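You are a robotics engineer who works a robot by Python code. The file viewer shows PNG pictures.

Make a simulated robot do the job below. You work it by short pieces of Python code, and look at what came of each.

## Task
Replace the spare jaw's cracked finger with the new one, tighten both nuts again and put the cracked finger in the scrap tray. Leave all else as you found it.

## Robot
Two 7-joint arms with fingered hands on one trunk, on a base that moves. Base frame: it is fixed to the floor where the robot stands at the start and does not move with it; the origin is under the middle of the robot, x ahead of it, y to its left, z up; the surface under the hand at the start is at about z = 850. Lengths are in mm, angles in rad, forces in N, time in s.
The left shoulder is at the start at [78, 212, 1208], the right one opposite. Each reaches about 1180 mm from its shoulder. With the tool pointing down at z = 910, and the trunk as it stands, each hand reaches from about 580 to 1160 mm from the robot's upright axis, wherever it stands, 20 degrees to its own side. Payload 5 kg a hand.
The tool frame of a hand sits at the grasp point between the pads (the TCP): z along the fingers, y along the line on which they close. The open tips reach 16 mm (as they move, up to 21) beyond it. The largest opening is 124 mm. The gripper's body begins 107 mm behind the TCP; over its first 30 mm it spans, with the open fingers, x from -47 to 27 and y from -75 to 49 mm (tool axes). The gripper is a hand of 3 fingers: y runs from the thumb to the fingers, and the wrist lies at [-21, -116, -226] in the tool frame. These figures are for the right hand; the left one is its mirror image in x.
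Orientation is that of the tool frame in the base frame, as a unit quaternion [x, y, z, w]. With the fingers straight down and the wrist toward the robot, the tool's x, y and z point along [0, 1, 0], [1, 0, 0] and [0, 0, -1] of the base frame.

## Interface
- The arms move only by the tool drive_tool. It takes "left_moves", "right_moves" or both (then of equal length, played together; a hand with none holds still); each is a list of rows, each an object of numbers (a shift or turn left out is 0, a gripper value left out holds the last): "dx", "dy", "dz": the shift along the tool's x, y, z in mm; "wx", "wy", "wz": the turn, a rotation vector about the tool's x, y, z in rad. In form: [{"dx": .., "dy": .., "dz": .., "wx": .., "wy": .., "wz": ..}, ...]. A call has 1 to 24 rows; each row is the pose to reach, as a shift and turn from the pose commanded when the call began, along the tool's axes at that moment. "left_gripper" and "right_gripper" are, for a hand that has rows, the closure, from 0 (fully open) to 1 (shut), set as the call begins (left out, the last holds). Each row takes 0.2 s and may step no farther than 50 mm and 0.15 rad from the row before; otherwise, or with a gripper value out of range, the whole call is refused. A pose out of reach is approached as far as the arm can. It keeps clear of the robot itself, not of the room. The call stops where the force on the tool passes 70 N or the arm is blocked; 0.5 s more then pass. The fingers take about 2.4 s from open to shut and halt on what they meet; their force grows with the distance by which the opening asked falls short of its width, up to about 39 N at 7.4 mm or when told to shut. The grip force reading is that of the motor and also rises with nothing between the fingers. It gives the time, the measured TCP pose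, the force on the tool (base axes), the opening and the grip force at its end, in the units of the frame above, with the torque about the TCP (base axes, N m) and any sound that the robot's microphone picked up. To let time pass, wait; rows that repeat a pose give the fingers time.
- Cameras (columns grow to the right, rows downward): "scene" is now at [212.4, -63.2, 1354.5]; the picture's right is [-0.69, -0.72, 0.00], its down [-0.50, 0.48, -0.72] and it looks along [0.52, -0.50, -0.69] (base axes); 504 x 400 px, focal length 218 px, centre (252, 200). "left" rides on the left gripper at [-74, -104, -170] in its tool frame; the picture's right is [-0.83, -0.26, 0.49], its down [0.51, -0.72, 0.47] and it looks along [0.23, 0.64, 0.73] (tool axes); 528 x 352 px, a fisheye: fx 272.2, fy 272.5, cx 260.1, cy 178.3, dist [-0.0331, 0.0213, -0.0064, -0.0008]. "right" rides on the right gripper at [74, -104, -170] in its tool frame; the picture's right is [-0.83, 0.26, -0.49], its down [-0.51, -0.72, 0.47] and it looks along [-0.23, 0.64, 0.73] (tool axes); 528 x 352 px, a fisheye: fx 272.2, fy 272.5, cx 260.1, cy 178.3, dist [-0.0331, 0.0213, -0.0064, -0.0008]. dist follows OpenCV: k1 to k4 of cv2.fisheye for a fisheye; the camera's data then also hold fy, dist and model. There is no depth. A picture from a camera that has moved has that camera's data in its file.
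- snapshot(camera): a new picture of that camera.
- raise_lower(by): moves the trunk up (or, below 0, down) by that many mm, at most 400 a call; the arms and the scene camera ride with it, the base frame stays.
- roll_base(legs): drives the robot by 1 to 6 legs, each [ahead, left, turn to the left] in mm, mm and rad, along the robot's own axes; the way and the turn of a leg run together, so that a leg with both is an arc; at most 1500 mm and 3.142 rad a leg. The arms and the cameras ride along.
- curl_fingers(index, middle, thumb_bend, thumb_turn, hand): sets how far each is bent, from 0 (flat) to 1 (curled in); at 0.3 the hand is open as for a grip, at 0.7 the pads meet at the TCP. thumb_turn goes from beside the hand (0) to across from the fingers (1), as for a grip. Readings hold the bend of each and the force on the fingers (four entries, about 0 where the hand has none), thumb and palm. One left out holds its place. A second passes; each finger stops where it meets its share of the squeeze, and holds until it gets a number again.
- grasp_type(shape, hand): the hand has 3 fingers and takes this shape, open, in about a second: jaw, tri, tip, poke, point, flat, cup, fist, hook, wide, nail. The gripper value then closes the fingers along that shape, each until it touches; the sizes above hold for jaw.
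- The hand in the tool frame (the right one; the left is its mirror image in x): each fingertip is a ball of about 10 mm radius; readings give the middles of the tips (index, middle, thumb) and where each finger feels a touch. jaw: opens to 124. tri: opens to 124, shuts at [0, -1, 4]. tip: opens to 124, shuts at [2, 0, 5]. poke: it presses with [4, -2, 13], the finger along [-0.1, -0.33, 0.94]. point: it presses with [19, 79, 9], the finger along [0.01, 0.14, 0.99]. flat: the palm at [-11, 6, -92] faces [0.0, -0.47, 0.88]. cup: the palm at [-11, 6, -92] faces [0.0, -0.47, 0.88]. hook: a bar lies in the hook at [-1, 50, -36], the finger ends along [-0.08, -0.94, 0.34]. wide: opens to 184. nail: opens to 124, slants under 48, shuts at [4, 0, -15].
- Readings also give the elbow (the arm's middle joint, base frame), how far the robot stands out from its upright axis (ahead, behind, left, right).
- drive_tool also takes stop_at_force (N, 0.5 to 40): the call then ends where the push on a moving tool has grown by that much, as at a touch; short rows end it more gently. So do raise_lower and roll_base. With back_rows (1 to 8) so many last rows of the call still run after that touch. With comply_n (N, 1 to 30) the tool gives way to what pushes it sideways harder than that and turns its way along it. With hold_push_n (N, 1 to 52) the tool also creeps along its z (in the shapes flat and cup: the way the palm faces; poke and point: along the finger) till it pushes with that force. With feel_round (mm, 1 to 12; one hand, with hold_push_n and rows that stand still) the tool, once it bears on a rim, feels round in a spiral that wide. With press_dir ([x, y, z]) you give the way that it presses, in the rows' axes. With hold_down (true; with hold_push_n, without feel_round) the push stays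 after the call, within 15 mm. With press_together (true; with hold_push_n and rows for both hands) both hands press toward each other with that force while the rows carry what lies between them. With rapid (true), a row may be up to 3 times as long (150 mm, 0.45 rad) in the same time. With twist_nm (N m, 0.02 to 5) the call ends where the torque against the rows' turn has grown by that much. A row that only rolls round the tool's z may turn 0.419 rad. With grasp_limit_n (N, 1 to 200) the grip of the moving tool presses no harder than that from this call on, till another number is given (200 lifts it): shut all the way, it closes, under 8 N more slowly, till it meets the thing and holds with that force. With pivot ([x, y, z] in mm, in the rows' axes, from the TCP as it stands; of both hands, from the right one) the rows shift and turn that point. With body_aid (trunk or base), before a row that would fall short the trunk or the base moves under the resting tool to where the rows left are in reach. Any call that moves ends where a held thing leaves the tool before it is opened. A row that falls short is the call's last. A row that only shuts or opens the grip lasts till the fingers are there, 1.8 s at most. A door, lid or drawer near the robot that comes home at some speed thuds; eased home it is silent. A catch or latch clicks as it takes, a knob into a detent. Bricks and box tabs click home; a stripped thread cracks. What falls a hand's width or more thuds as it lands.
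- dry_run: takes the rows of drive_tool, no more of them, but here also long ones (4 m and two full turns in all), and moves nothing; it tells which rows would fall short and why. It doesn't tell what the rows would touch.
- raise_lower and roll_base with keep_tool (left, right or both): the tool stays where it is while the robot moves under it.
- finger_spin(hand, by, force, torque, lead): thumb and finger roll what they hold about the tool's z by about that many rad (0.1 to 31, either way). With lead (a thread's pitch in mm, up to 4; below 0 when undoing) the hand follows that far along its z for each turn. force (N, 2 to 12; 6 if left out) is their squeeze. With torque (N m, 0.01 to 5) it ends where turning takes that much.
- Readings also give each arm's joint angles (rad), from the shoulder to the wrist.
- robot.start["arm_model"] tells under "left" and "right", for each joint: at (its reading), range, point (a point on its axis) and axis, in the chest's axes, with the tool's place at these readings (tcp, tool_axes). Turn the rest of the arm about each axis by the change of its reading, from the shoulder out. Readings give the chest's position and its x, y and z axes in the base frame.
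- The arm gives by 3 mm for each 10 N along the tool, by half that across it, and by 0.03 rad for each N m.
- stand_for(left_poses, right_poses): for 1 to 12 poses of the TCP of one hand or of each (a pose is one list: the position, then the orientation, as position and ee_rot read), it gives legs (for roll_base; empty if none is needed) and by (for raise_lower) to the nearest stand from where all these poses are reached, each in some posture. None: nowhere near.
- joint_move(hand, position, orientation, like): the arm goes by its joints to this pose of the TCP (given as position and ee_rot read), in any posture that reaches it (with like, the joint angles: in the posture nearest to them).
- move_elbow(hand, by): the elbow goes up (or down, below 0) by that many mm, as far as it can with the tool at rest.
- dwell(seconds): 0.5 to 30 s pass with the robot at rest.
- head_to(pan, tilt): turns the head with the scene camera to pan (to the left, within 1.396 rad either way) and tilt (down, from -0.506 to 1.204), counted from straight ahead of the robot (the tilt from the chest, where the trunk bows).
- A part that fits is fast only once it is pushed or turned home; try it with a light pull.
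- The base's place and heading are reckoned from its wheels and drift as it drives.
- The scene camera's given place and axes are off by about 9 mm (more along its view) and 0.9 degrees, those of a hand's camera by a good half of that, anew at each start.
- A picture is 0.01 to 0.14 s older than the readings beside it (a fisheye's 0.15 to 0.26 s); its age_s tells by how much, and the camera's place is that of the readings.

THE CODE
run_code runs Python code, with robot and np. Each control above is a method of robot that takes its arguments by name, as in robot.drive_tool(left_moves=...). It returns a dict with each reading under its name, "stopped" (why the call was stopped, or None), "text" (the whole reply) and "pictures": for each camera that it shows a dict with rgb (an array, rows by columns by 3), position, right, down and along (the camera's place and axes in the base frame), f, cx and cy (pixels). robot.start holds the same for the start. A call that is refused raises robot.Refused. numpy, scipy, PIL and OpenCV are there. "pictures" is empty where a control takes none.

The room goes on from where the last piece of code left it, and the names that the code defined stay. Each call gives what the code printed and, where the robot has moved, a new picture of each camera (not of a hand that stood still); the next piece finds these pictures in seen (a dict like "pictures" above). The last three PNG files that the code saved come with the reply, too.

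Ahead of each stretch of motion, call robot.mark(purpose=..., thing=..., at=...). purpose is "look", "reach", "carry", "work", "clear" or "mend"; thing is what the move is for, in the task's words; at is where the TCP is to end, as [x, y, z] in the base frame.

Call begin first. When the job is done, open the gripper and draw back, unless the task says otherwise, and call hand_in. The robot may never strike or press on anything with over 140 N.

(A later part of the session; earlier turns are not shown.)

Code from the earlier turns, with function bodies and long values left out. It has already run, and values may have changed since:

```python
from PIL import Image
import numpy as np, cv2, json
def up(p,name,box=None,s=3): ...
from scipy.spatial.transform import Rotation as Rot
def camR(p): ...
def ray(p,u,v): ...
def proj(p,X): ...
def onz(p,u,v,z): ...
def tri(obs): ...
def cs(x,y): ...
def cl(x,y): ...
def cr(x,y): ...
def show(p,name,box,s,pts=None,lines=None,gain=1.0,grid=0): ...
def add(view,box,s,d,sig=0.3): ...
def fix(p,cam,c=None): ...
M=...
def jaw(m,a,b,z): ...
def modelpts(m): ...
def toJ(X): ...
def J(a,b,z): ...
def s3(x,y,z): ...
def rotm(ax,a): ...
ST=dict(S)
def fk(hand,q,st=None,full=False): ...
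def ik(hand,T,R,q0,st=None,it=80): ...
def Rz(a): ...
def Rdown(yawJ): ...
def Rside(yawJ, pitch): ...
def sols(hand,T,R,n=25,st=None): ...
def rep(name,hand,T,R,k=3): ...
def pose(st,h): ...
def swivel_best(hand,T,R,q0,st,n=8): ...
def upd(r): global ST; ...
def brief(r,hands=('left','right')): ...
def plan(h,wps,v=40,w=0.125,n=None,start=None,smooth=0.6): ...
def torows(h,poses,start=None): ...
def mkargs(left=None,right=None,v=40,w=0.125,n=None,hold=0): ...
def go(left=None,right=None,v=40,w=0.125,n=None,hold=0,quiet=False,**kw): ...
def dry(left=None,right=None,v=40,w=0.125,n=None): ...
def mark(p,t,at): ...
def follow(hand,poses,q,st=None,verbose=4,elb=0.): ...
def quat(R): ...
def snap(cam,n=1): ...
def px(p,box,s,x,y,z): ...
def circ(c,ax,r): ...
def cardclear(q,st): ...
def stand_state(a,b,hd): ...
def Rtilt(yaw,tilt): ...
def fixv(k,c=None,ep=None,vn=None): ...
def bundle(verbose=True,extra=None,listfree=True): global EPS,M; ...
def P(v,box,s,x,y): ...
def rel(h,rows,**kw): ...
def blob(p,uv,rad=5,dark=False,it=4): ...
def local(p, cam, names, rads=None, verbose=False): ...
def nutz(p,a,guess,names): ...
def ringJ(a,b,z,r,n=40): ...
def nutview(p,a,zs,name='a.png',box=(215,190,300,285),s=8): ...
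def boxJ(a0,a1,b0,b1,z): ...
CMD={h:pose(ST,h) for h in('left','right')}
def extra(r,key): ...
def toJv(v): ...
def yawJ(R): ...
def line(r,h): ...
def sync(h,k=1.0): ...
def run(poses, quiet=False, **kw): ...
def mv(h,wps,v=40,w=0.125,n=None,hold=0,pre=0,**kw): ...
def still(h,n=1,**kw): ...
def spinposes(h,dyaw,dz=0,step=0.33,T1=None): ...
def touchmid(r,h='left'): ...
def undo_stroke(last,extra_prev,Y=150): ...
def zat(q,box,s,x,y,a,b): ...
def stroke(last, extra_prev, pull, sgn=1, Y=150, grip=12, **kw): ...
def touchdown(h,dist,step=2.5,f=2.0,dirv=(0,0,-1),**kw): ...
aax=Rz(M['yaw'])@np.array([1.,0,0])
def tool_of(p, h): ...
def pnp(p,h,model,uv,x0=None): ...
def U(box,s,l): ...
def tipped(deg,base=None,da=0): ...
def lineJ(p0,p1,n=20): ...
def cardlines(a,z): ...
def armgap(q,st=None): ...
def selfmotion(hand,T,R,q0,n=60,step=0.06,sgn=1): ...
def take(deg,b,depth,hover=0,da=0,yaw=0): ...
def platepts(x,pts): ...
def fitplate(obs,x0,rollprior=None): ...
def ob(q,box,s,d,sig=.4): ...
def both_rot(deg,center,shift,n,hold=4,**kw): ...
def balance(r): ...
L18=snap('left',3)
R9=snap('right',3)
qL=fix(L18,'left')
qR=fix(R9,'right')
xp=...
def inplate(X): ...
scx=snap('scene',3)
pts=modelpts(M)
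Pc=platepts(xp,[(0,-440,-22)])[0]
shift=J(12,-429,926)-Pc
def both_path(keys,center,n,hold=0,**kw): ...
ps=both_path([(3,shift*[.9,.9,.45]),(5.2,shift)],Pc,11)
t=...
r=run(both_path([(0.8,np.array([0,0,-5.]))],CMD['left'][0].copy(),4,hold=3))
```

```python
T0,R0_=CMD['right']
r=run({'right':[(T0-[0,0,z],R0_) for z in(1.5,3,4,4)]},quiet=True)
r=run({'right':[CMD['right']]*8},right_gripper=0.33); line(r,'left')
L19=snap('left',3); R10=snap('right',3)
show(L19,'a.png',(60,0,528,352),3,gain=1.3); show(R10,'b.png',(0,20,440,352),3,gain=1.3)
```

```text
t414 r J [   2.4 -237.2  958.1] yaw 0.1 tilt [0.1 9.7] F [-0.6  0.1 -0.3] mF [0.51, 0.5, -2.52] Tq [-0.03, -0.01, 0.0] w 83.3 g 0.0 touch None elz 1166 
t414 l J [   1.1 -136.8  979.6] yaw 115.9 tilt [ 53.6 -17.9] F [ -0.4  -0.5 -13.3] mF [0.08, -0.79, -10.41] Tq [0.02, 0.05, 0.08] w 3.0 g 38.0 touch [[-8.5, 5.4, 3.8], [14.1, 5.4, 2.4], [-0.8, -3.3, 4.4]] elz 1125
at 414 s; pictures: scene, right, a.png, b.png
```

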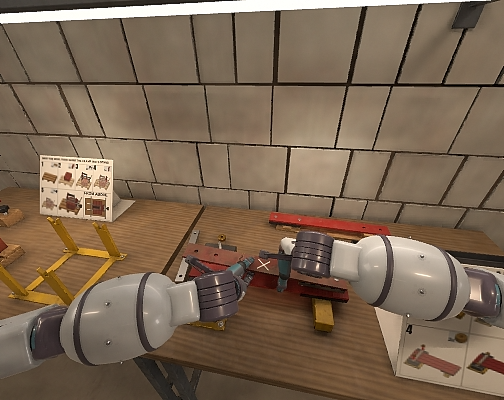

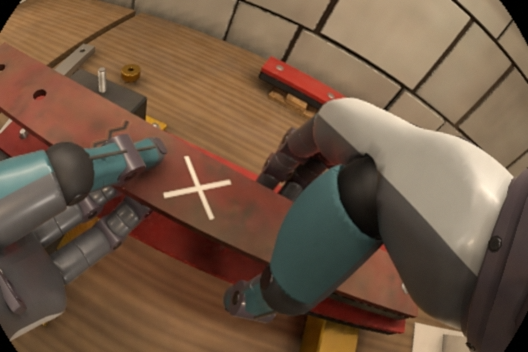

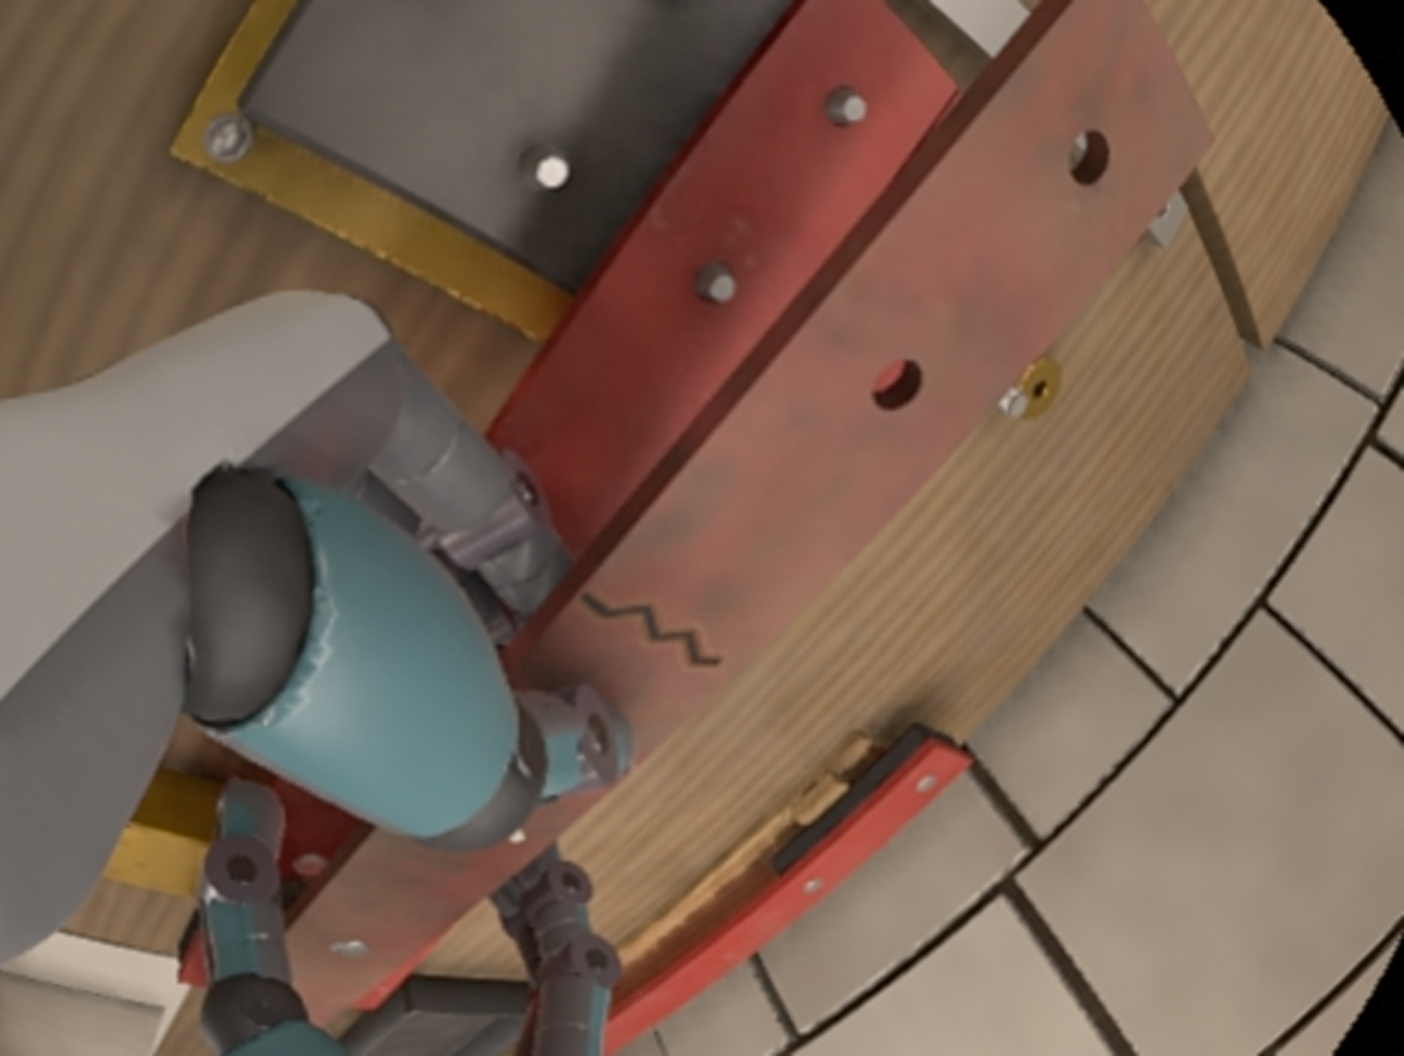

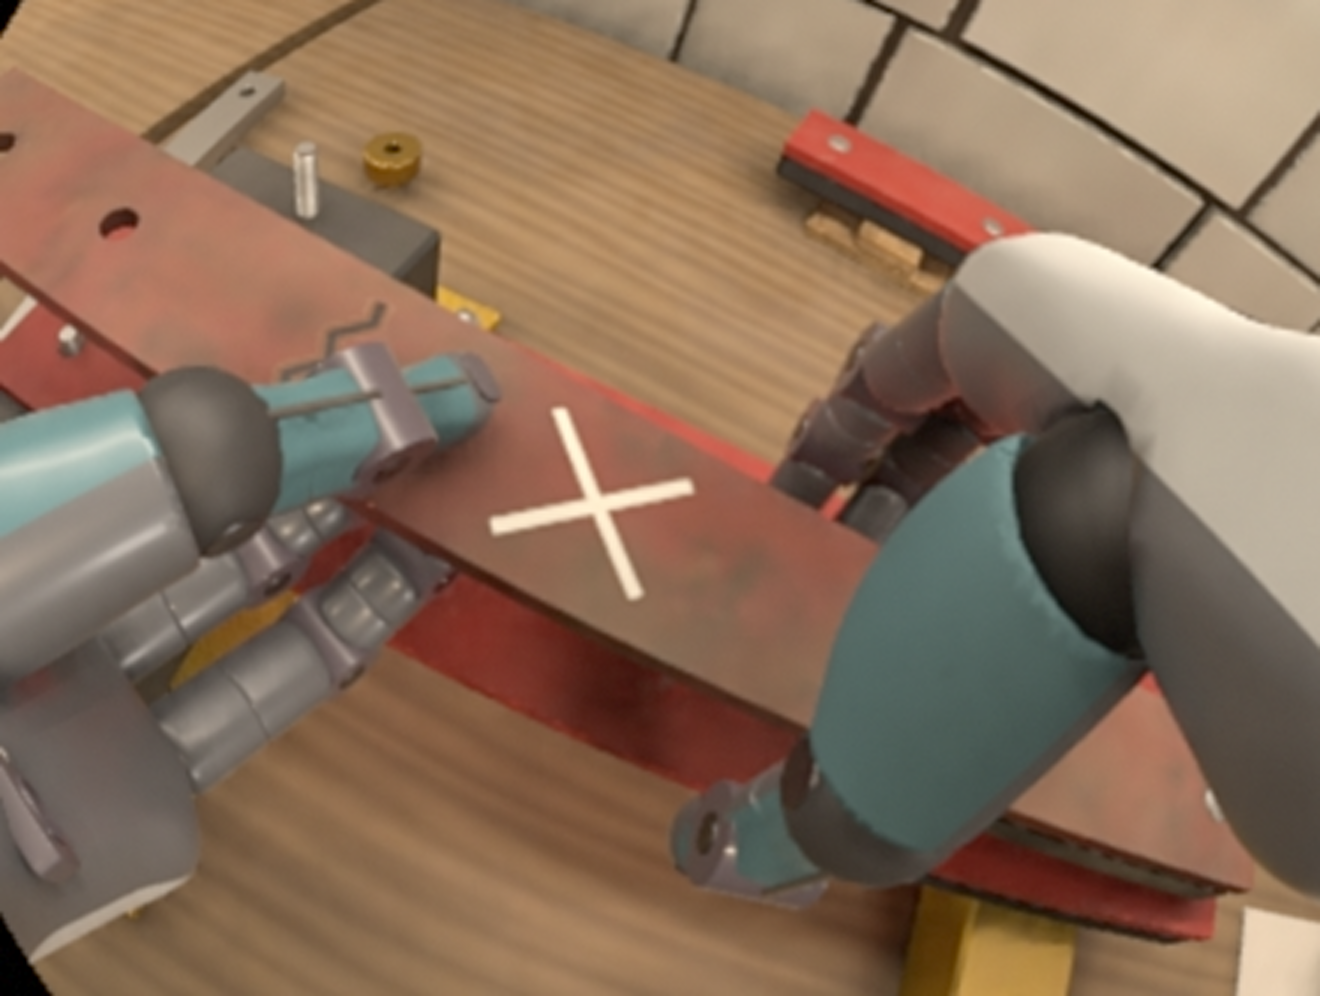

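```python
qL=fix(L19,'left'); qR=fix(R10,'right')
xp=fitplate(ob(qL,(60,0),3,{'hL':(1090,157),'hR':(897,384),'rootF':(1215,136),'r1':(347,948)})+ob(qR,(0,20),3,{'hR':(118,224),'X':(596,506),'rootF':(14,66),'tipN':(1252,888)}),xp)
for n,p_ in dict(padF_tip=(28,-440,-22),padN_tip=(-28,-440,-22),com=(0,-260,-4),lp=(0,-144,-4)).items(): print(n,toJ(platepts(xp,[p_])[0]))
print('right TCP in plate',inplate(pose(ST,'right')[0]),'left',inplate(pose(ST,'left')[0]))
print('cmd',toJ(CMD['right'][0]),toJ(CMD['left'][0]))
```

```text
plate at holes [  -2.4    3.9 1004. ] rot deg [7.89, 1.1, 2.03] res [('hL', [-0.2, 0.1]), ('hR', [-0.1, 0.5]), ('rootF', [-0.2, 1.5]), ('r1', [1.4, 0.2]), ('hR', [-1.2, 0.1]), ('X', [-0.8, -0.4]), ('rootF', [-0.7, 1.1]), ('tipN', [-0.2, 0.7])]
padF_tip [  40.1 -427.6  921.2]
padN_tip [ -15.9 -429.7  922.2]
com [   6.4 -252.9  964.3]
lp [   2.4 -138.1  980.2]
right TCP in plate [  -3.3 -245.2  -12.4] left [  -1.3 -142.8   -4.8]
cmd [   2.4 -237.2  958.1] [  -0.2 -136.   981. ]
at 414 s; pictures: none, as the robot has not moved
```

```python
Q=Rz(M['yaw'])@Rot.from_rotvec([xp[3],0,xp[5]]).as_matrix()@Rz(-M['yaw'])
Tg=platepts(xp,[(-3,-258,-18.5)])[0]; Rg=Q@Rdown(0)
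r=mv('right',[(Tg,Rg)],n=4,hold=1,stop_at_force=4); assert not r['stopped']
r=still('right',right_gripper=1.0,grasp_limit_n=38); line(r,'left'); print(r['right_finger forces'],r['right_fingertips'])
_run=run
def run(poses,quiet=False,**kw):
    A={h+'_moves':torows(h,p,CMD[h]) for h,p in poses.items()}
    r=upd(robot.drive_tool(**A,**kw))
    for h,p in poses.items():
        CMD[h]=p[-1]
        if r['stopped']: sync(h)
        elif np.linalg.norm(pose(r,h)[0]-p[-1][0])>5: print('   !! %s off its aim by'%h,toJv(pose(r,h)[0]-p[-1][0]))
        if not quiet: line(r,h)
    return r
mark('carry','cracked finger',J(205,-850,890))
Pc=CMD['left'][0].copy()
r=run(both_path([(-5.5,np.array([0,0,8.]))],Pc,7,hold=4)); balance(r); print(r['right_finger forces'],r['left_finger forces'])
L20=snap('left',3); R11=snap('right',3)
show(L20,'a.png',(60,0,528,352),3,gain=1.3); show(R11,'b.png',(0,20,440,352),3,gain=1.3)
```

```text
t415 r J [   4.3 -247.   947.5] yaw 2.2 tilt [-0.2  8.3] F [-0.3  0.2  0.4]  Tq [-0.02, -0.01, 0.01] w 83.3 g 0.0 touch None elz 1168 
t418 r J [   5.6 -247.7  944. ] yaw 2.0 tilt [0.1 8.2] F [ 2.   0.2 -0.3] mF [0.62, 0.26, -0.19] Tq [0.03, -0.2, 0.04] w 35.5 g 38.1 touch [[10.5, 32.9, -14.6], [-15.7, 32.3, -15.6], [0.2, -24.0, -19.7]] elz 1166 
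t418 l J [   1.8 -136.6  982.3] yaw 116.5 tilt [ 53.6 -17.9] F [ 0.  -1.9 -7.8] mF [0.02, -0.76, -11.6] Tq [-0.09, 0.15, 0.09] w 3.1 g 38.4 touch [[-8.1, 5.5, 3.4], [14.7, 4.0, 3.9], [-0.1, -2.4, 3.7]] elz 1128 
[26.7, 15.0, 0.0, 0.0, 41.8, 0.0] [[9.5, 27.7, 3.2], [-15.6, 20.0, 3.4], [0.9, -19.8, 1.1]]
t420 l J [   0.5 -135.5  990.8] yaw 129.9 tilt [ 53.7 -18.6] F [ 1.2 -0.3  0.7] mF [0.84, -0.73, 1.12] Tq [-0.06, 0.03, 0.03] w 3.0 g 38.2 touch [[-7.5, 5.3, 3.0], [14.7, 2.5, 2.7], [0.1, -3.9, 2.7]] elz 1128 
t420 r J [   5.2 -251.7  966.7] yaw 2.4 tilt [-0.4  2.5] F [ -0.3  -0.3 -20.6] mF [-0.6, 0.81, -20.37] Tq [-0.0, 0.06, 0.03] w 33.2 g 37.8 touch [[9.7, 32.6, -13.1], [-14.4, 33.6, -13.5], [1.2, -25.1, -19.9]] elz 1176 
sum F [  0.2   0.1 -19.2] CoM a,b 11.608525819692021 -255.93773663556038
[27.6, 15.5, 0.0, 0.0, 42.1, 0.0] [24.9, 9.1, 0.1, 0.1, 34.6, 0.0]
at 421 s; pictures: scene, right, left, a.png, b.png
```

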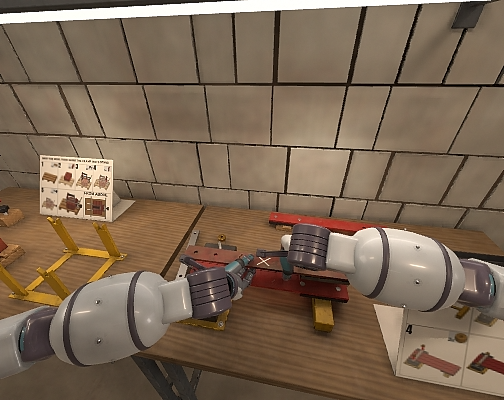

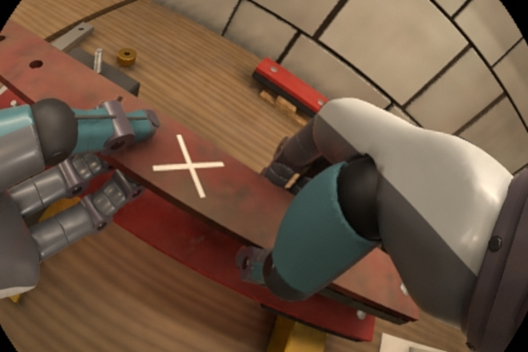

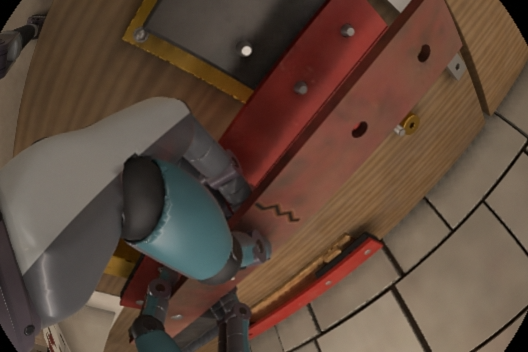

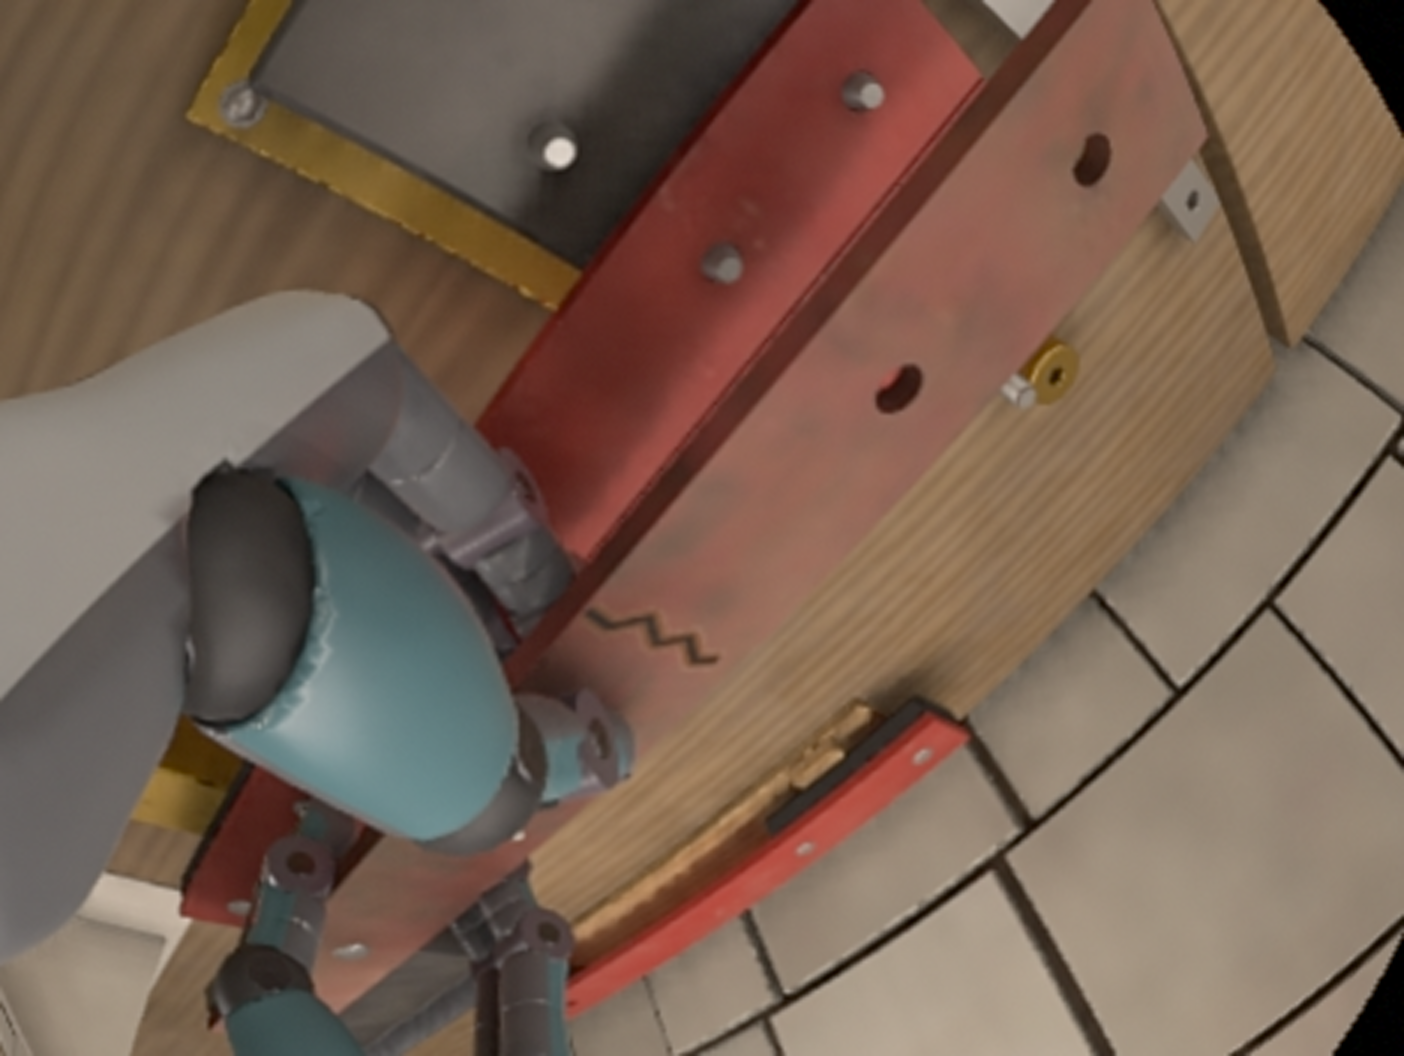

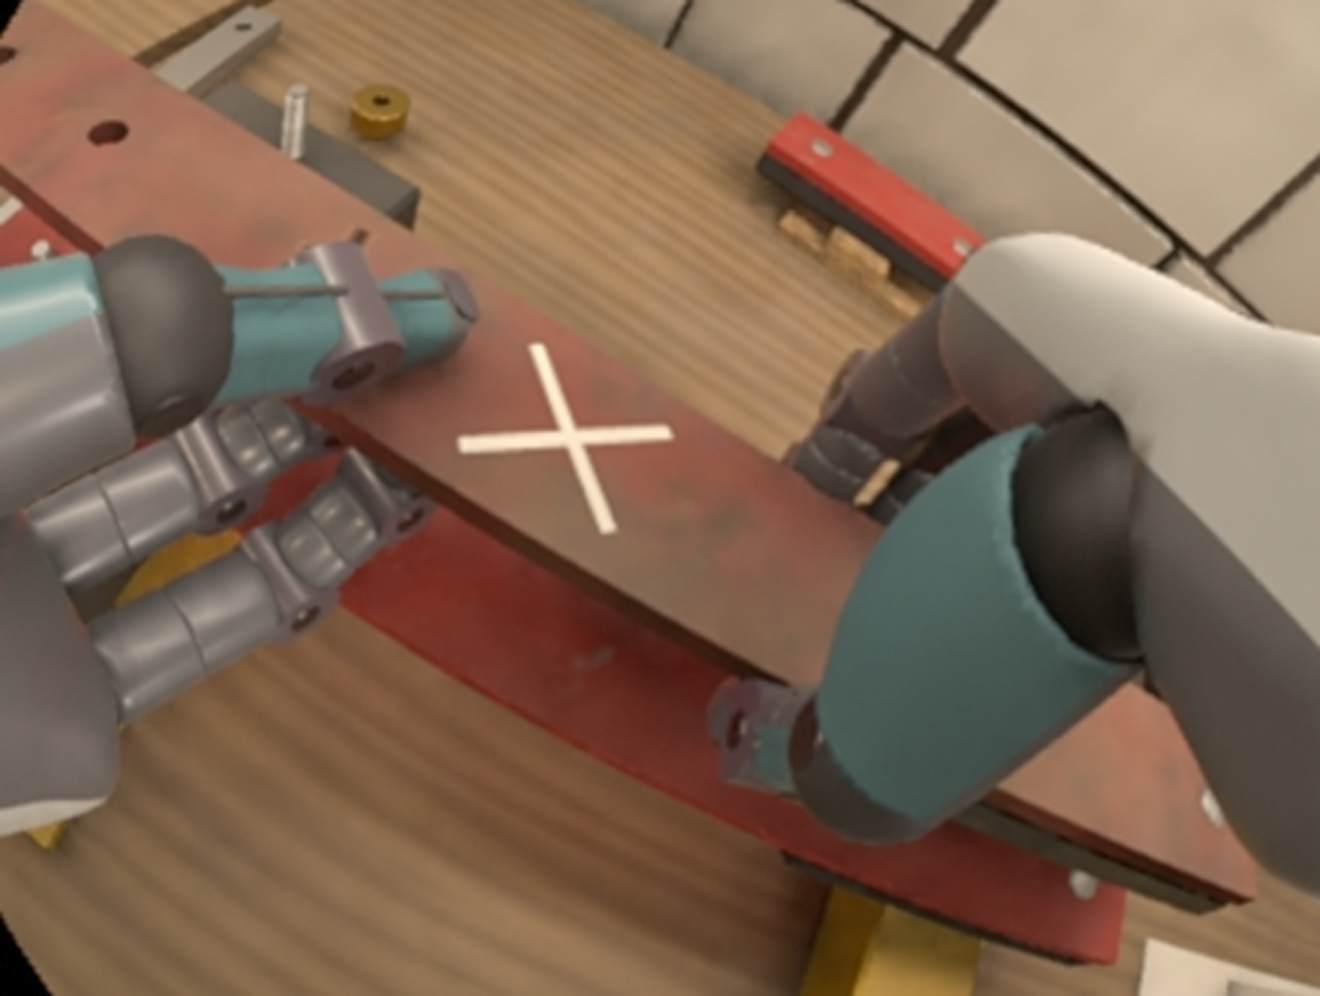

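```python
mark('clear','cracked finger',J(-130,-90,1010))
r=run({'left':[CMD['left']]*8},left_gripper=0.76); line(r,'right'); print(r['right_finger forces'])
R12=snap('right',3)
Image.fromarray(np.hstack([show(R11,None,(0,20,440,352),1.6 if False else 2,gain=1.3),show(R12,None,(0,20,440,352),2,gain=1.3)])).save('a.png')
```

```text
t425 l J [  -0.7 -136.8  991.5] yaw 129.1 tilt [ 53.5 -19. ] F [-0.4  0.1 -0.1] mF [-0.17, 0.08, 0.09] Tq [0.01, 0.0, -0.02] w 28.8 g 0.0 touch None elz 1130 
t425 r J [   5.2 -251.6  966.7] yaw 2.2 tilt [-0.4  2.6] F [  1.1  -0.1 -19. ] mF [0.14, -0.14, -19.62] Tq [0.04, 0.12, -0.01] w 33.2 g 38.4 touch [[10.3, 32.5, -12.9], [-15.3, 32.8, -13.0], [0.9, -24.8, -19.8]] elz 1176 
[27.2, 16.1, 0.0, 0.0, 41.6, 0.1]
at 425 s; pictures: scene, left, a.png
```

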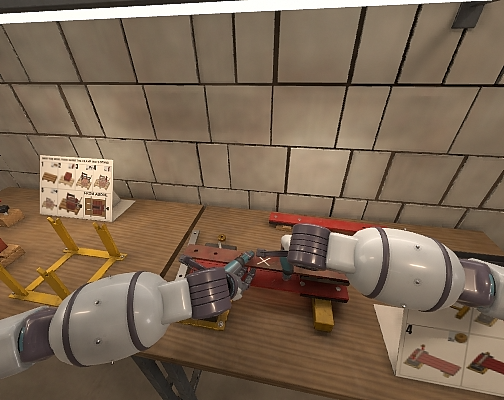

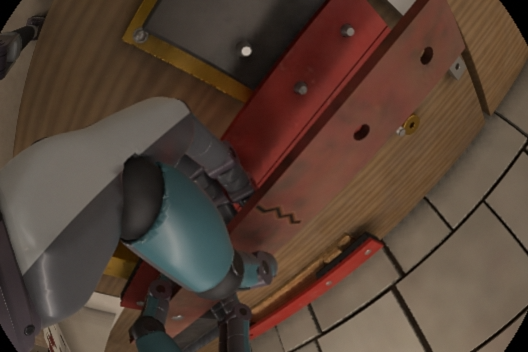

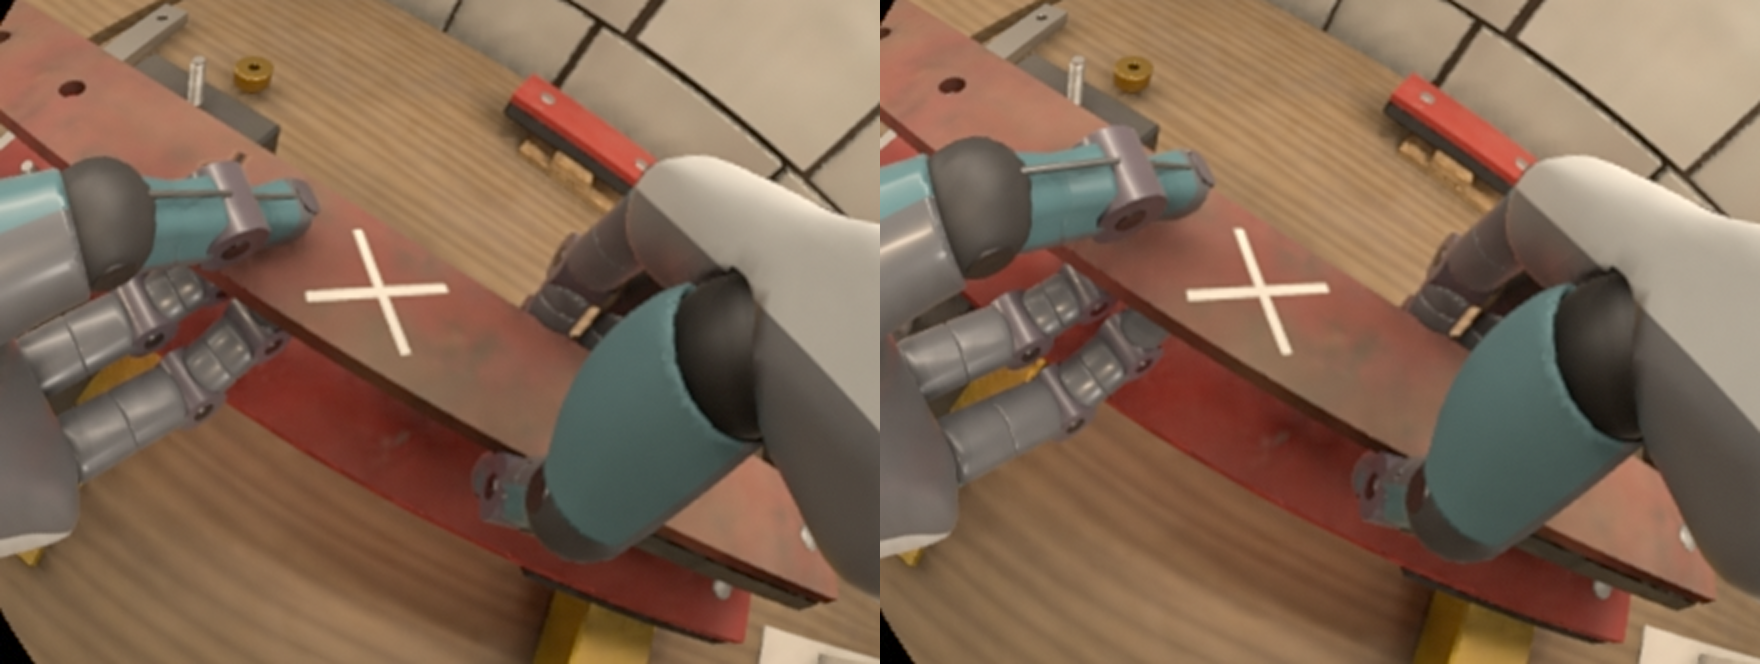

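```python
mark('carry','cracked finger',J(208,-865,876))
T0,R0_=CMD['right']
r=mv('right',[(T0+aax*55+[0,0,2],R0_),(J(150,-330,1010),Rtilt(0,6))],v=22)
print(r['right_finger forces'],np.round(r['right_joint angles'],2).tolist(),'gap',armgap(r['right_joint angles']))
def minnorm(hand,poses,q):
    out=[]
    for T,R in poses:
        q,ok=ik(hand,T,R,q,None,20); out.append((q,ok))
    return out
o=selfmotion('right',*CMD['right'],r['right_joint angles'],80)
path=plan('right',[(J(208,-560,1010),Rtilt(0,15)),(J(208,-865,990),Rtilt(0,15)),(J(208,-865,876),Rtilt(0,15))],start=CMD['right'])
for q in o[::max(1,len(o)//5)]+o[-1:]:
    mn=minnorm('right',path,q)
    print('elbow z %.0f'%fk('right',q,None,True)[2][3][2],np.round(q,2).tolist(),'gaps',[round(armgap(x)) for x,ok in mn[::3]+mn[-1:]],np.round(mn[-1][0],2).tolist())
```

```text
t427 r J [ 151.7 -329.2 1011.6] yaw 0.2 tilt [-6.  0.] F [ -0.    0.3 -20.2]  Tq [0.05, 0.1, 0.03] w 33.0 g 37.6 touch [[9.8, 33.0, -14.1], [-14.3, 32.4, -13.3], [0.5, -23.6, -19.5]] elz 1220 
[27.7, 16.8, 0.0, 0.1, 41.1, 0.1] [1.27, 0.9, -1.16, 1.84, 0.8, -1.42, 1.14] gap 50.996350432852296
elbow z 1220 [1.27, 0.9, -1.17, 1.84, 0.79, -1.42, 1.14] gaps [52, 67, 79, 81, 79, 29, -7] [1.06, 1.23, -1.09, 1.01, 1.48, -0.9, -0.0]
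elbow z 1274 [1.47, 0.94, -1.42, 1.84, 0.86, -1.32, 1.23] gaps [77, 88, 98, 94, 89, 41, 5] [1.26, 1.25, -1.41, 1.01, 1.61, -0.83, 0.0]
elbow z 1326 [1.67, 0.94, -1.69, 1.84, 0.93, -1.22, 1.32] gaps [98, 106, 113, 105, 99, 51, 16] [1.45, 1.25, -1.7, 1.01, 1.73, -0.77, -0.01]
elbow z 1379 [1.86, 0.91, -1.95, 1.84, 0.99, -1.12, 1.4] gaps [120, 121, 128, 117, 108, 61, 26] [1.62, 1.23, -1.97, 1.01, 1.85, -0.71, -0.03]
elbow z 1435 [2.05, 0.85, -2.2, 1.84, 1.04, -0.99, 1.49] gaps [141, 137, 143, 129, 116, 68, 36] [1.76, 1.2, -2.21, 1.01, 1.98, -0.65, -0.06]
elbow z 1494 [2.21, 0.74, -2.44, 1.84, 1.09, -0.85, 1.59] gaps [161, 137, 159, 141, 126, 76, 44] [1.86, 1.17, -2.41, 1.01, 2.11, -0.6, -0.1]
elbow z 1513 [2.25, 0.7, -2.52, 1.84, 1.11, -0.79, 1.62] gaps [169, 137, 160, 142, 127, 76, 45] [1.87, 1.17, -2.42, 1.01, 2.12, -0.6, -0.11]
at 427 s; pictures: scene, right
```

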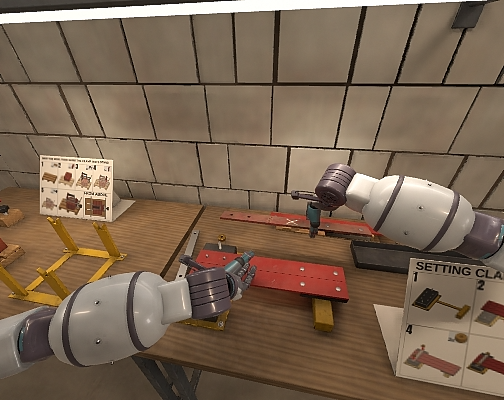

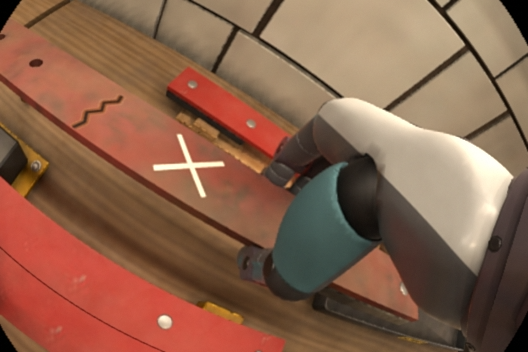

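```python
R13=snap('right',3)
r=upd(robot.move_elbow(hand='right',by=260)); line(r,'right'); print(np.round(r['right_joint angles'],2).tolist(),'gap',armgap(r['right_joint angles']))
print('off aim',toJv(pose(r,'right')[0]-CMD['right'][0]))
W=[(J(208,-560,1010),Rtilt(0,16)),(J(208,-865,985),Rtilt(0,16))]
ps=plan('right',W,v=28,start=CMD['right']); print(len(ps))
t=robot.dry_run(right_moves=torows('right',ps+[(J(208,-865,876),Rtilt(0,16))],CMD['right']))['text']; print(t[:200])
assert t.startswith('every row') and r['right_elbow'][2]>1400
r=run({'right':ps+[ps[-1]]}); print(np.round(r['right_joint angles'],2).tolist(),'gap',armgap(r['right_joint angles']))
print('gap at the end',armgap(minnorm('right',plan('right',[(J(208,-865,876),Rtilt(0,16))],start=CMD['right']),r['right_joint angles'])[-1][0]))
R14=snap('right',3); q=fix(R14,'right')
show(R14,'a.png',(0,0,528,352),3,gain=1.4,lines=[proj(q,boxJ(153,276,-520,-1095,881))])
```

```text
t430 r J [ 150.6 -327.7 1012.4] yaw 0.3 tilt [-6.3  0.1] F [  0.2   0.3 -20.5]  Tq [-0.02, 0.12, -0.01] w 33.0 g 38.1 touch [[10.3, 33.0, -13.2], [-14.4, 33.2, -13.2], [0.8, -24.2, -19.7]] elz 1438 
[2.05, 0.84, -2.2, 1.84, 1.06, -0.99, 1.48] gap 148.905723915153
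off aim [0.6 2.3 2.4]
21
every row is in reach
right fingertips at the last pose, as now bent (base frame): [[594.0, -1107.0, 868.0], [579.0, -1127.0, 869.0], [548.0, -1099.0, 883.0]]
t436 r J [ 211.6 -864.   986.2] yaw 0.2 tilt [-16.   -0.1] F [ -0.4   0.1 -19.6]  Tq [0.01, 0.17, 0.0] w 33.0 g 38.0 touch [[9.4, 34.9, -13.8], [-15.2, 31.7, -13.6], [1.0, -23.6, -19.5]] elz 1370 
[1.88, 1.28, -2.08, 1.08, 1.78, -0.89, 0.02] gap 111.14788197872059
gap at the end 32.865193822105866
at 436 s; pictures: scene, right, a.png
```

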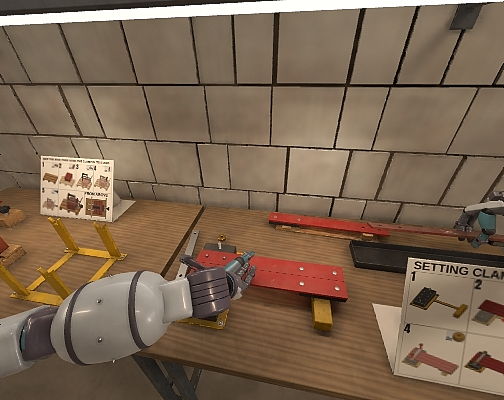

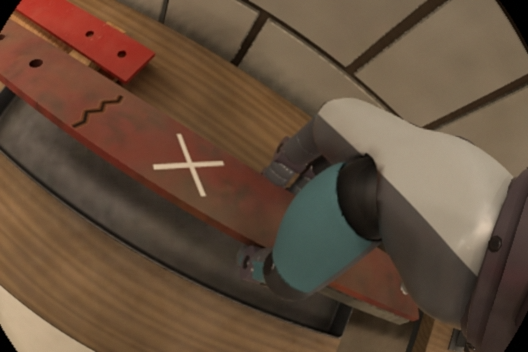

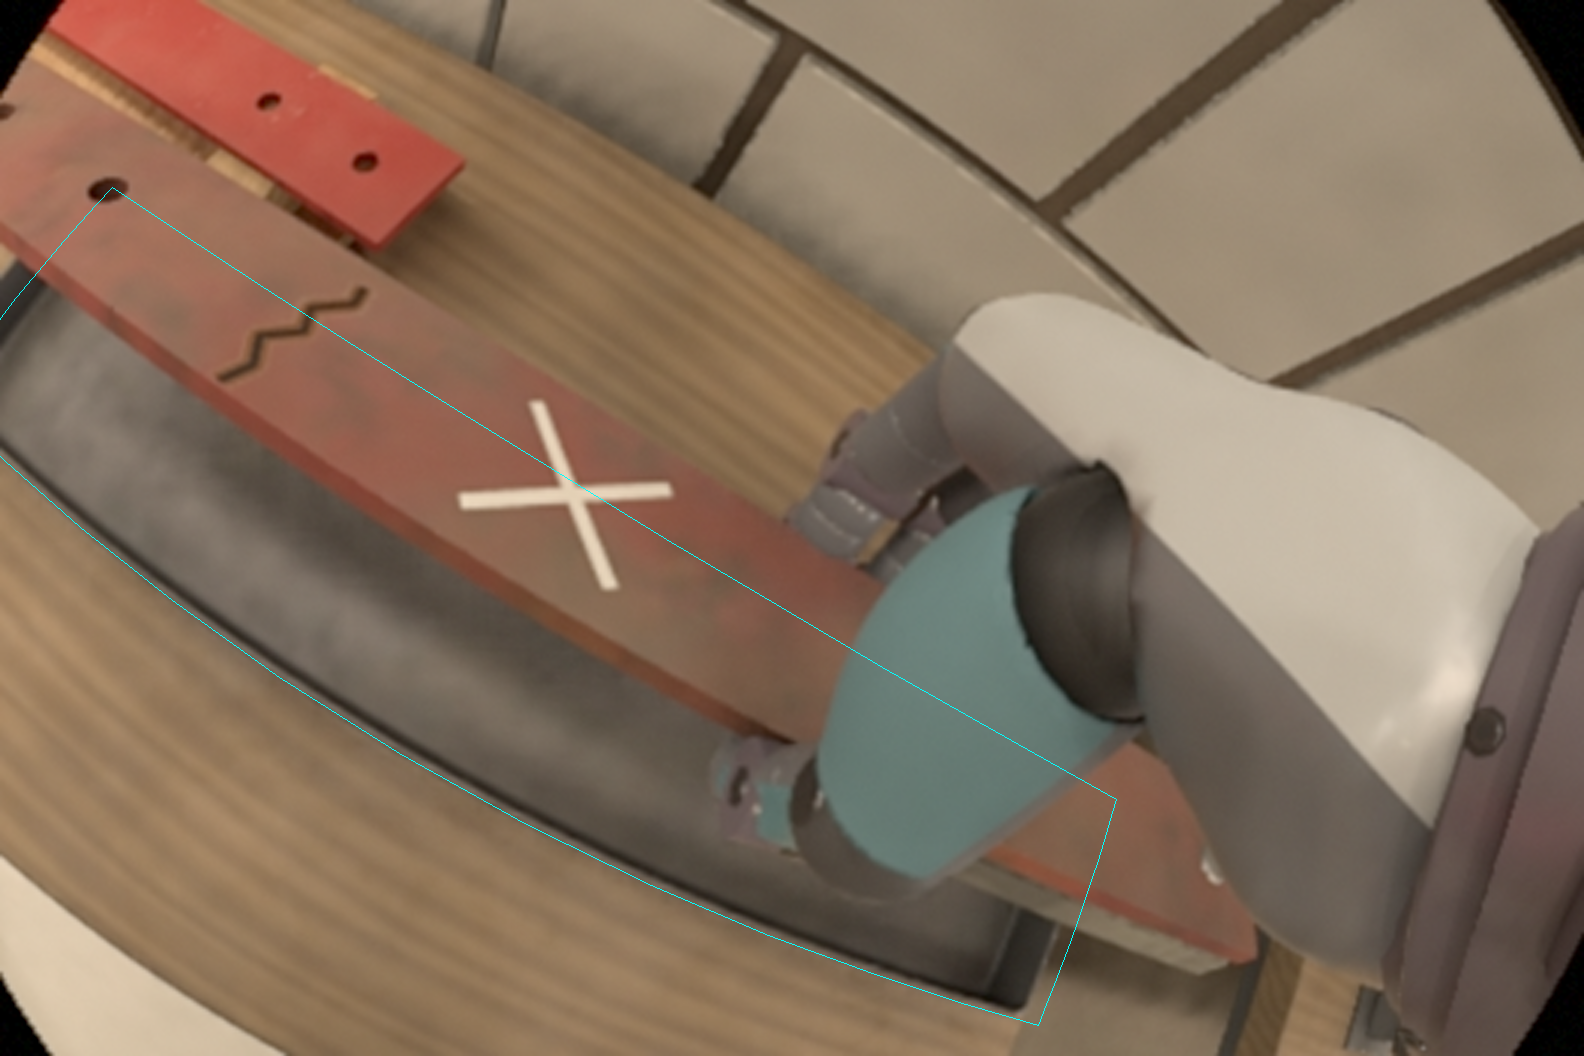

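```python
B=(0,0)
print('rim',[px(q,B,3,x,y,881) for x,y in[(5,447),(300,680),(640,872),(1020,1008),(1050,935),(22,270)]],'floor',[px(q,B,3,x,y,854) for x,y in[(990,990),(1020,915),(45,285)]])
xp=fitplate(ob(q,B,3,{'hR':(108,189),'X':(573,494),'r2':(1214,862),'tipN':(1256,955)})+ob(q,B,3,{'hL':(0,112)},1.0),[220,-607,1005,0,.4,0],rollprior=(np.radians(23),.03))
for n,p_ in dict(rootN=(-29.3,66,0),rootF=(29.3,66,-8),padF_tip=(28,-440,-22),tipN=(-29.3,-440,0),com=(0,-260,-4)).items(): print(n,toJ(platepts(xp,[p_])[0]))
print('TCP in plate',inplate(pose(ST,'right')[0]))
print('new finger',[px(q,B,3,x,y,900) for x,y in[(268,102),(365,162),(465,162),(377,245)]])
```

```text
rim [array([ 157.3, -568.7,  881. ]), array([ 156.4, -736.6,  881. ]), array([ 155.7, -879.8,  881. ]), array([  158.6, -1078.9,   881. ]), array([  197.7, -1080.1,   881. ]), array([ 220. , -511.1,  881. ])] floor [array([  162.7, -1079.4,   854. ]), array([  205., -1080.,   854.]), array([ 226.4, -506.2,  854. ])]
plate at holes [ 226.4 -606.1 1010.9] rot deg [0.01, 24.18, -0.32] res [('hR', [0.0, 0.0]), ('X', [0.1, -0.0]), ('r2', [-0.1, -0.4]), ('tipN', [0.0, 0.5]), ('hL', [-0.5, 0.2])]
rootN [ 200.1 -539.9 1022.8]
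rootF [ 250.2 -540.2  991.5]
padF_tip [  240.6 -1046.2   979.8]
tipN [  197.3 -1045.9  1023.3]
com [ 223.4 -866.1 1007.5]
TCP in plate [  -2.  -258.   -28.2]
new finger [array([ 343.5, -568.4,  900. ]), array([ 340.9, -633.4,  900. ]), array([ 366.5, -670. ,  900. ]), array([ 309.9, -666.8,  900. ])]
at 436 s; pictures: none, as the robot has not moved
```

```python
r=mv('right',[(J(205.5,-865,900),Rtilt(0,16))],v=20); g=armgap(r['right_joint angles']); print(np.round(r['right_joint angles'],2).tolist(),'gap',g)
ge=armgap(minnorm('right',plan('right',[(J(208,-865,874),Rtilt(0,16))],start=pose(ST,'right')),r['right_joint angles'])[-1][0]); print('end gap',ge)
assert ge>20
r=touchdown('right',30,step=3,f=3); print('gap',armgap(r['right_joint angles']),r['right_finger forces'])
R15=snap('right',3); show(R15,'a.png',(0,0,528,352),3,gain=1.4)
```

```text
t438 r J [ 208.7 -865.1  903.5] yaw 0.2 tilt [-16.   -0.1] F [ -0.6  -0.4 -20.2]  Tq [0.01, 0.16, -0.03] w 33.0 g 38.5 touch [[9.6, 33.6, -14.8], [-15.5, 33.3, -13.9], [1.1, -23.9, -20.0]] elz 1343 
[1.73, 1.23, -2.09, 1.02, 1.88, -0.74, -0.03] gap 52.13877282393955
end gap 31.43217376573135
t440 r J [ 208.8 -863.3  880.6] yaw 0.3 tilt [-16.   -0.2] F [ -0.8   0.5 -16.9]  Tq [-0.02, 0.03, -0.01] w 33.0 g 38.0 touch [[10.1, 34.2, -13.6], [-15.1, 35.7, -13.3], [0.6, -24.0, -21.1]] elz 1331 STOP stopped in row 10 (right hand): the force on the tool changed by as much as was asked; the commanded pose now lies on the row's line, as far along as the tool got
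   | stopped in row 10 (right hand): the force on the tool changed by as much as was asked; the commanded pose now lies on the row's line, as far along as the tool got
gap 36.35244494187384 [28.9, 20.7, 0.1, 0.1, 41.9, 0.0]
at 440 s; pictures: scene, right, a.png
```

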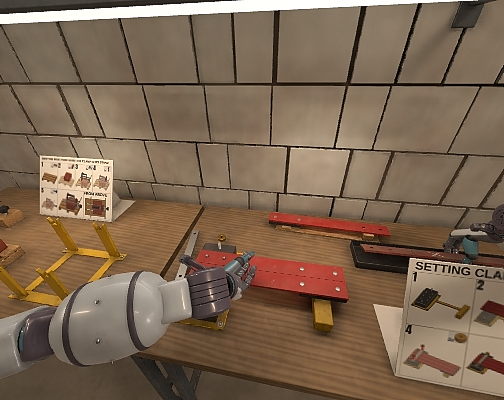

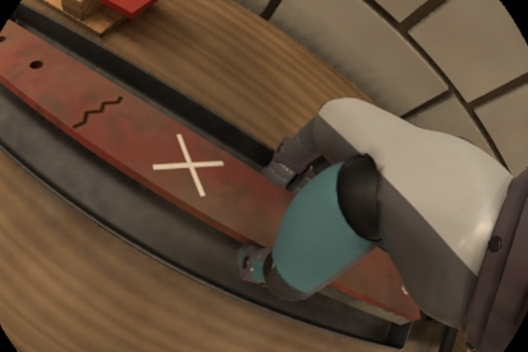

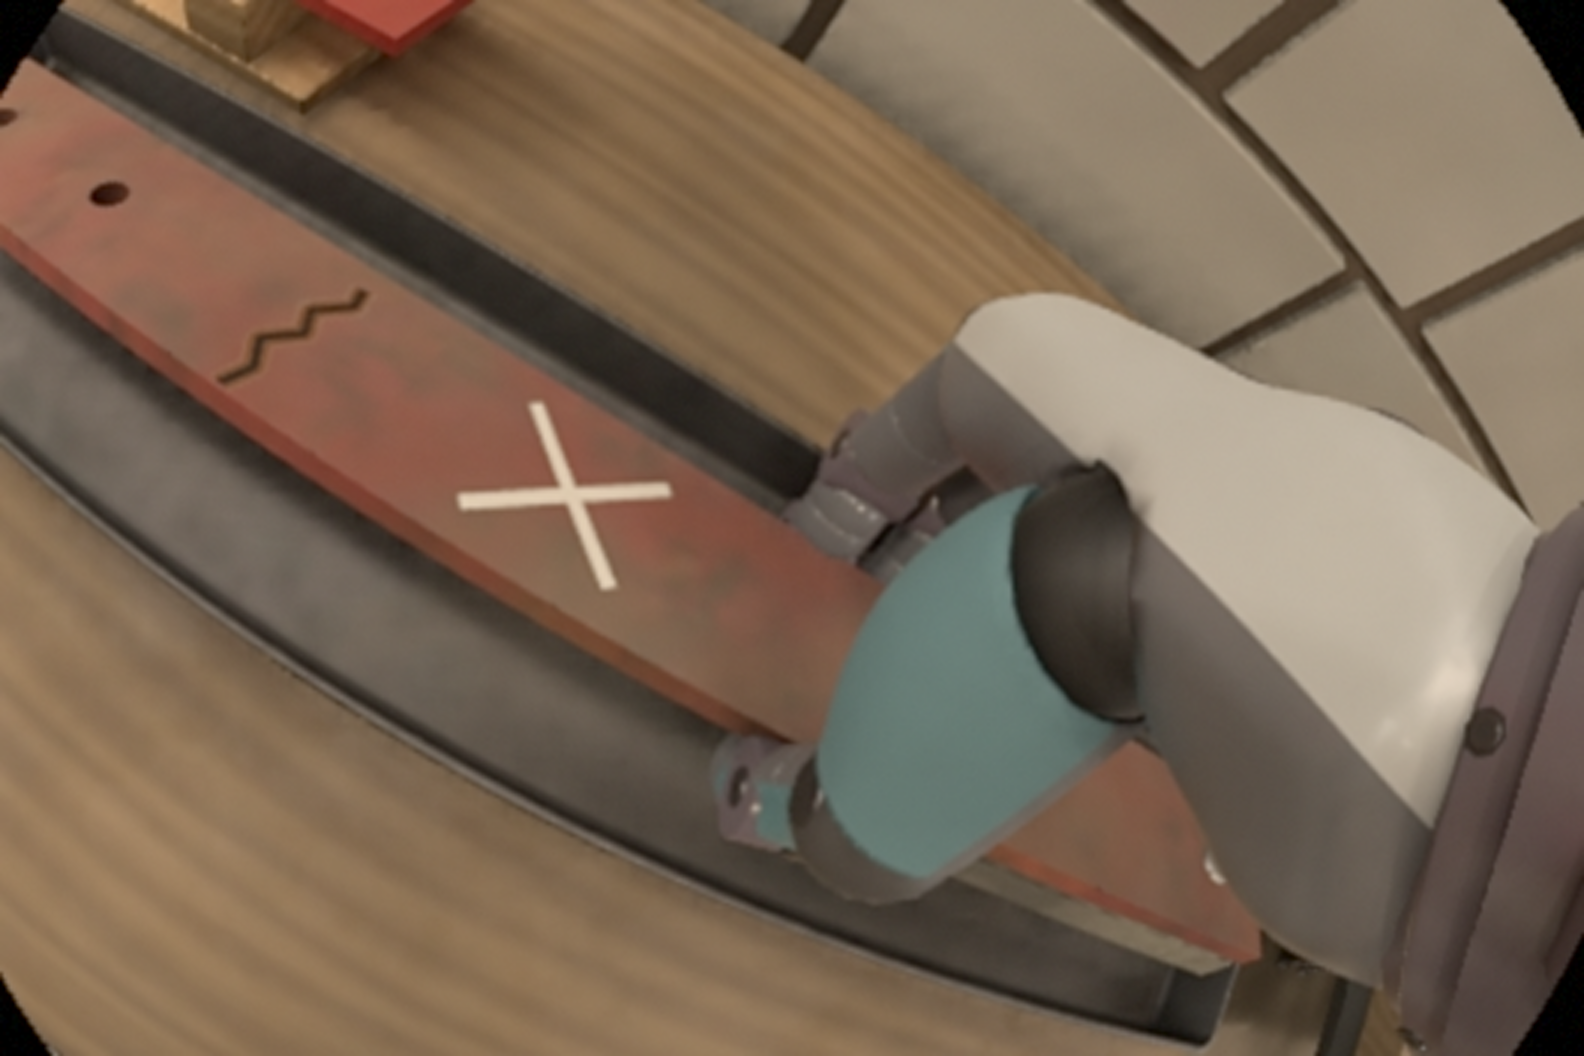

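```python
mark('clear','cracked finger',J(208,-865,990))
T0,R0_=CMD['right']
r=run({'right':[(T0+[0,0,1.],R0_)]*2},right_gripper=0.59); print(r['right_fingertips'],r['right_finger forces'])
r=run({'right':[CMD['right']]*3},right_gripper=0.46); print(r['right_fingertips'],r['right_finger forces'])
R16=snap('right',3); show(R16,'a.png',(0,0,528,352),3,gain=1.4,lines=[proj(fix(R16,'right'),boxJ(156,278,-508,-1080,881))])
```

```text
t441 r J [ 208.1 -862.7  882.9] yaw 0.2 tilt [-16.3  -0.2] F [ 1.6 -1.5 -6.8]  Tq [0.01, 0.29, -0.07] w 39.3 g 0.0 touch [[10.4, 32.6, -9.0], [-14.7, 33.4, -10.1], [0.7, -18.7, 9.8]] elz 1333 
[[9.3, 34.5, 3.9], [-14.6, 23.9, 5.6], [0.7, -24.0, 1.3]] [5.1, 3.4, 0.0, 0.1, 1.6, 0.0]
t443 r J [ 208.1 -863.2  884.9] yaw -0.5 tilt [-15.6   0. ] F [-3.8 -0.6  5.1] mF [-7.9, -0.0, 3.73] Tq [-0.08, -0.6, -0.26] w 62.1 g 0.8 touch [-, [-15.0, 66.7, -18.2], [6.6, -42.8, 13.2]] elz 1331 
[[7.8, 48.8, 4.6], [-16.1, 36.2, 4.7], [0.9, -37.6, 3.1]] [0.0, 24.9, 0.0, 0.0, 5.3, 0.0]
at 443 s; pictures: scene, right, a.png
```

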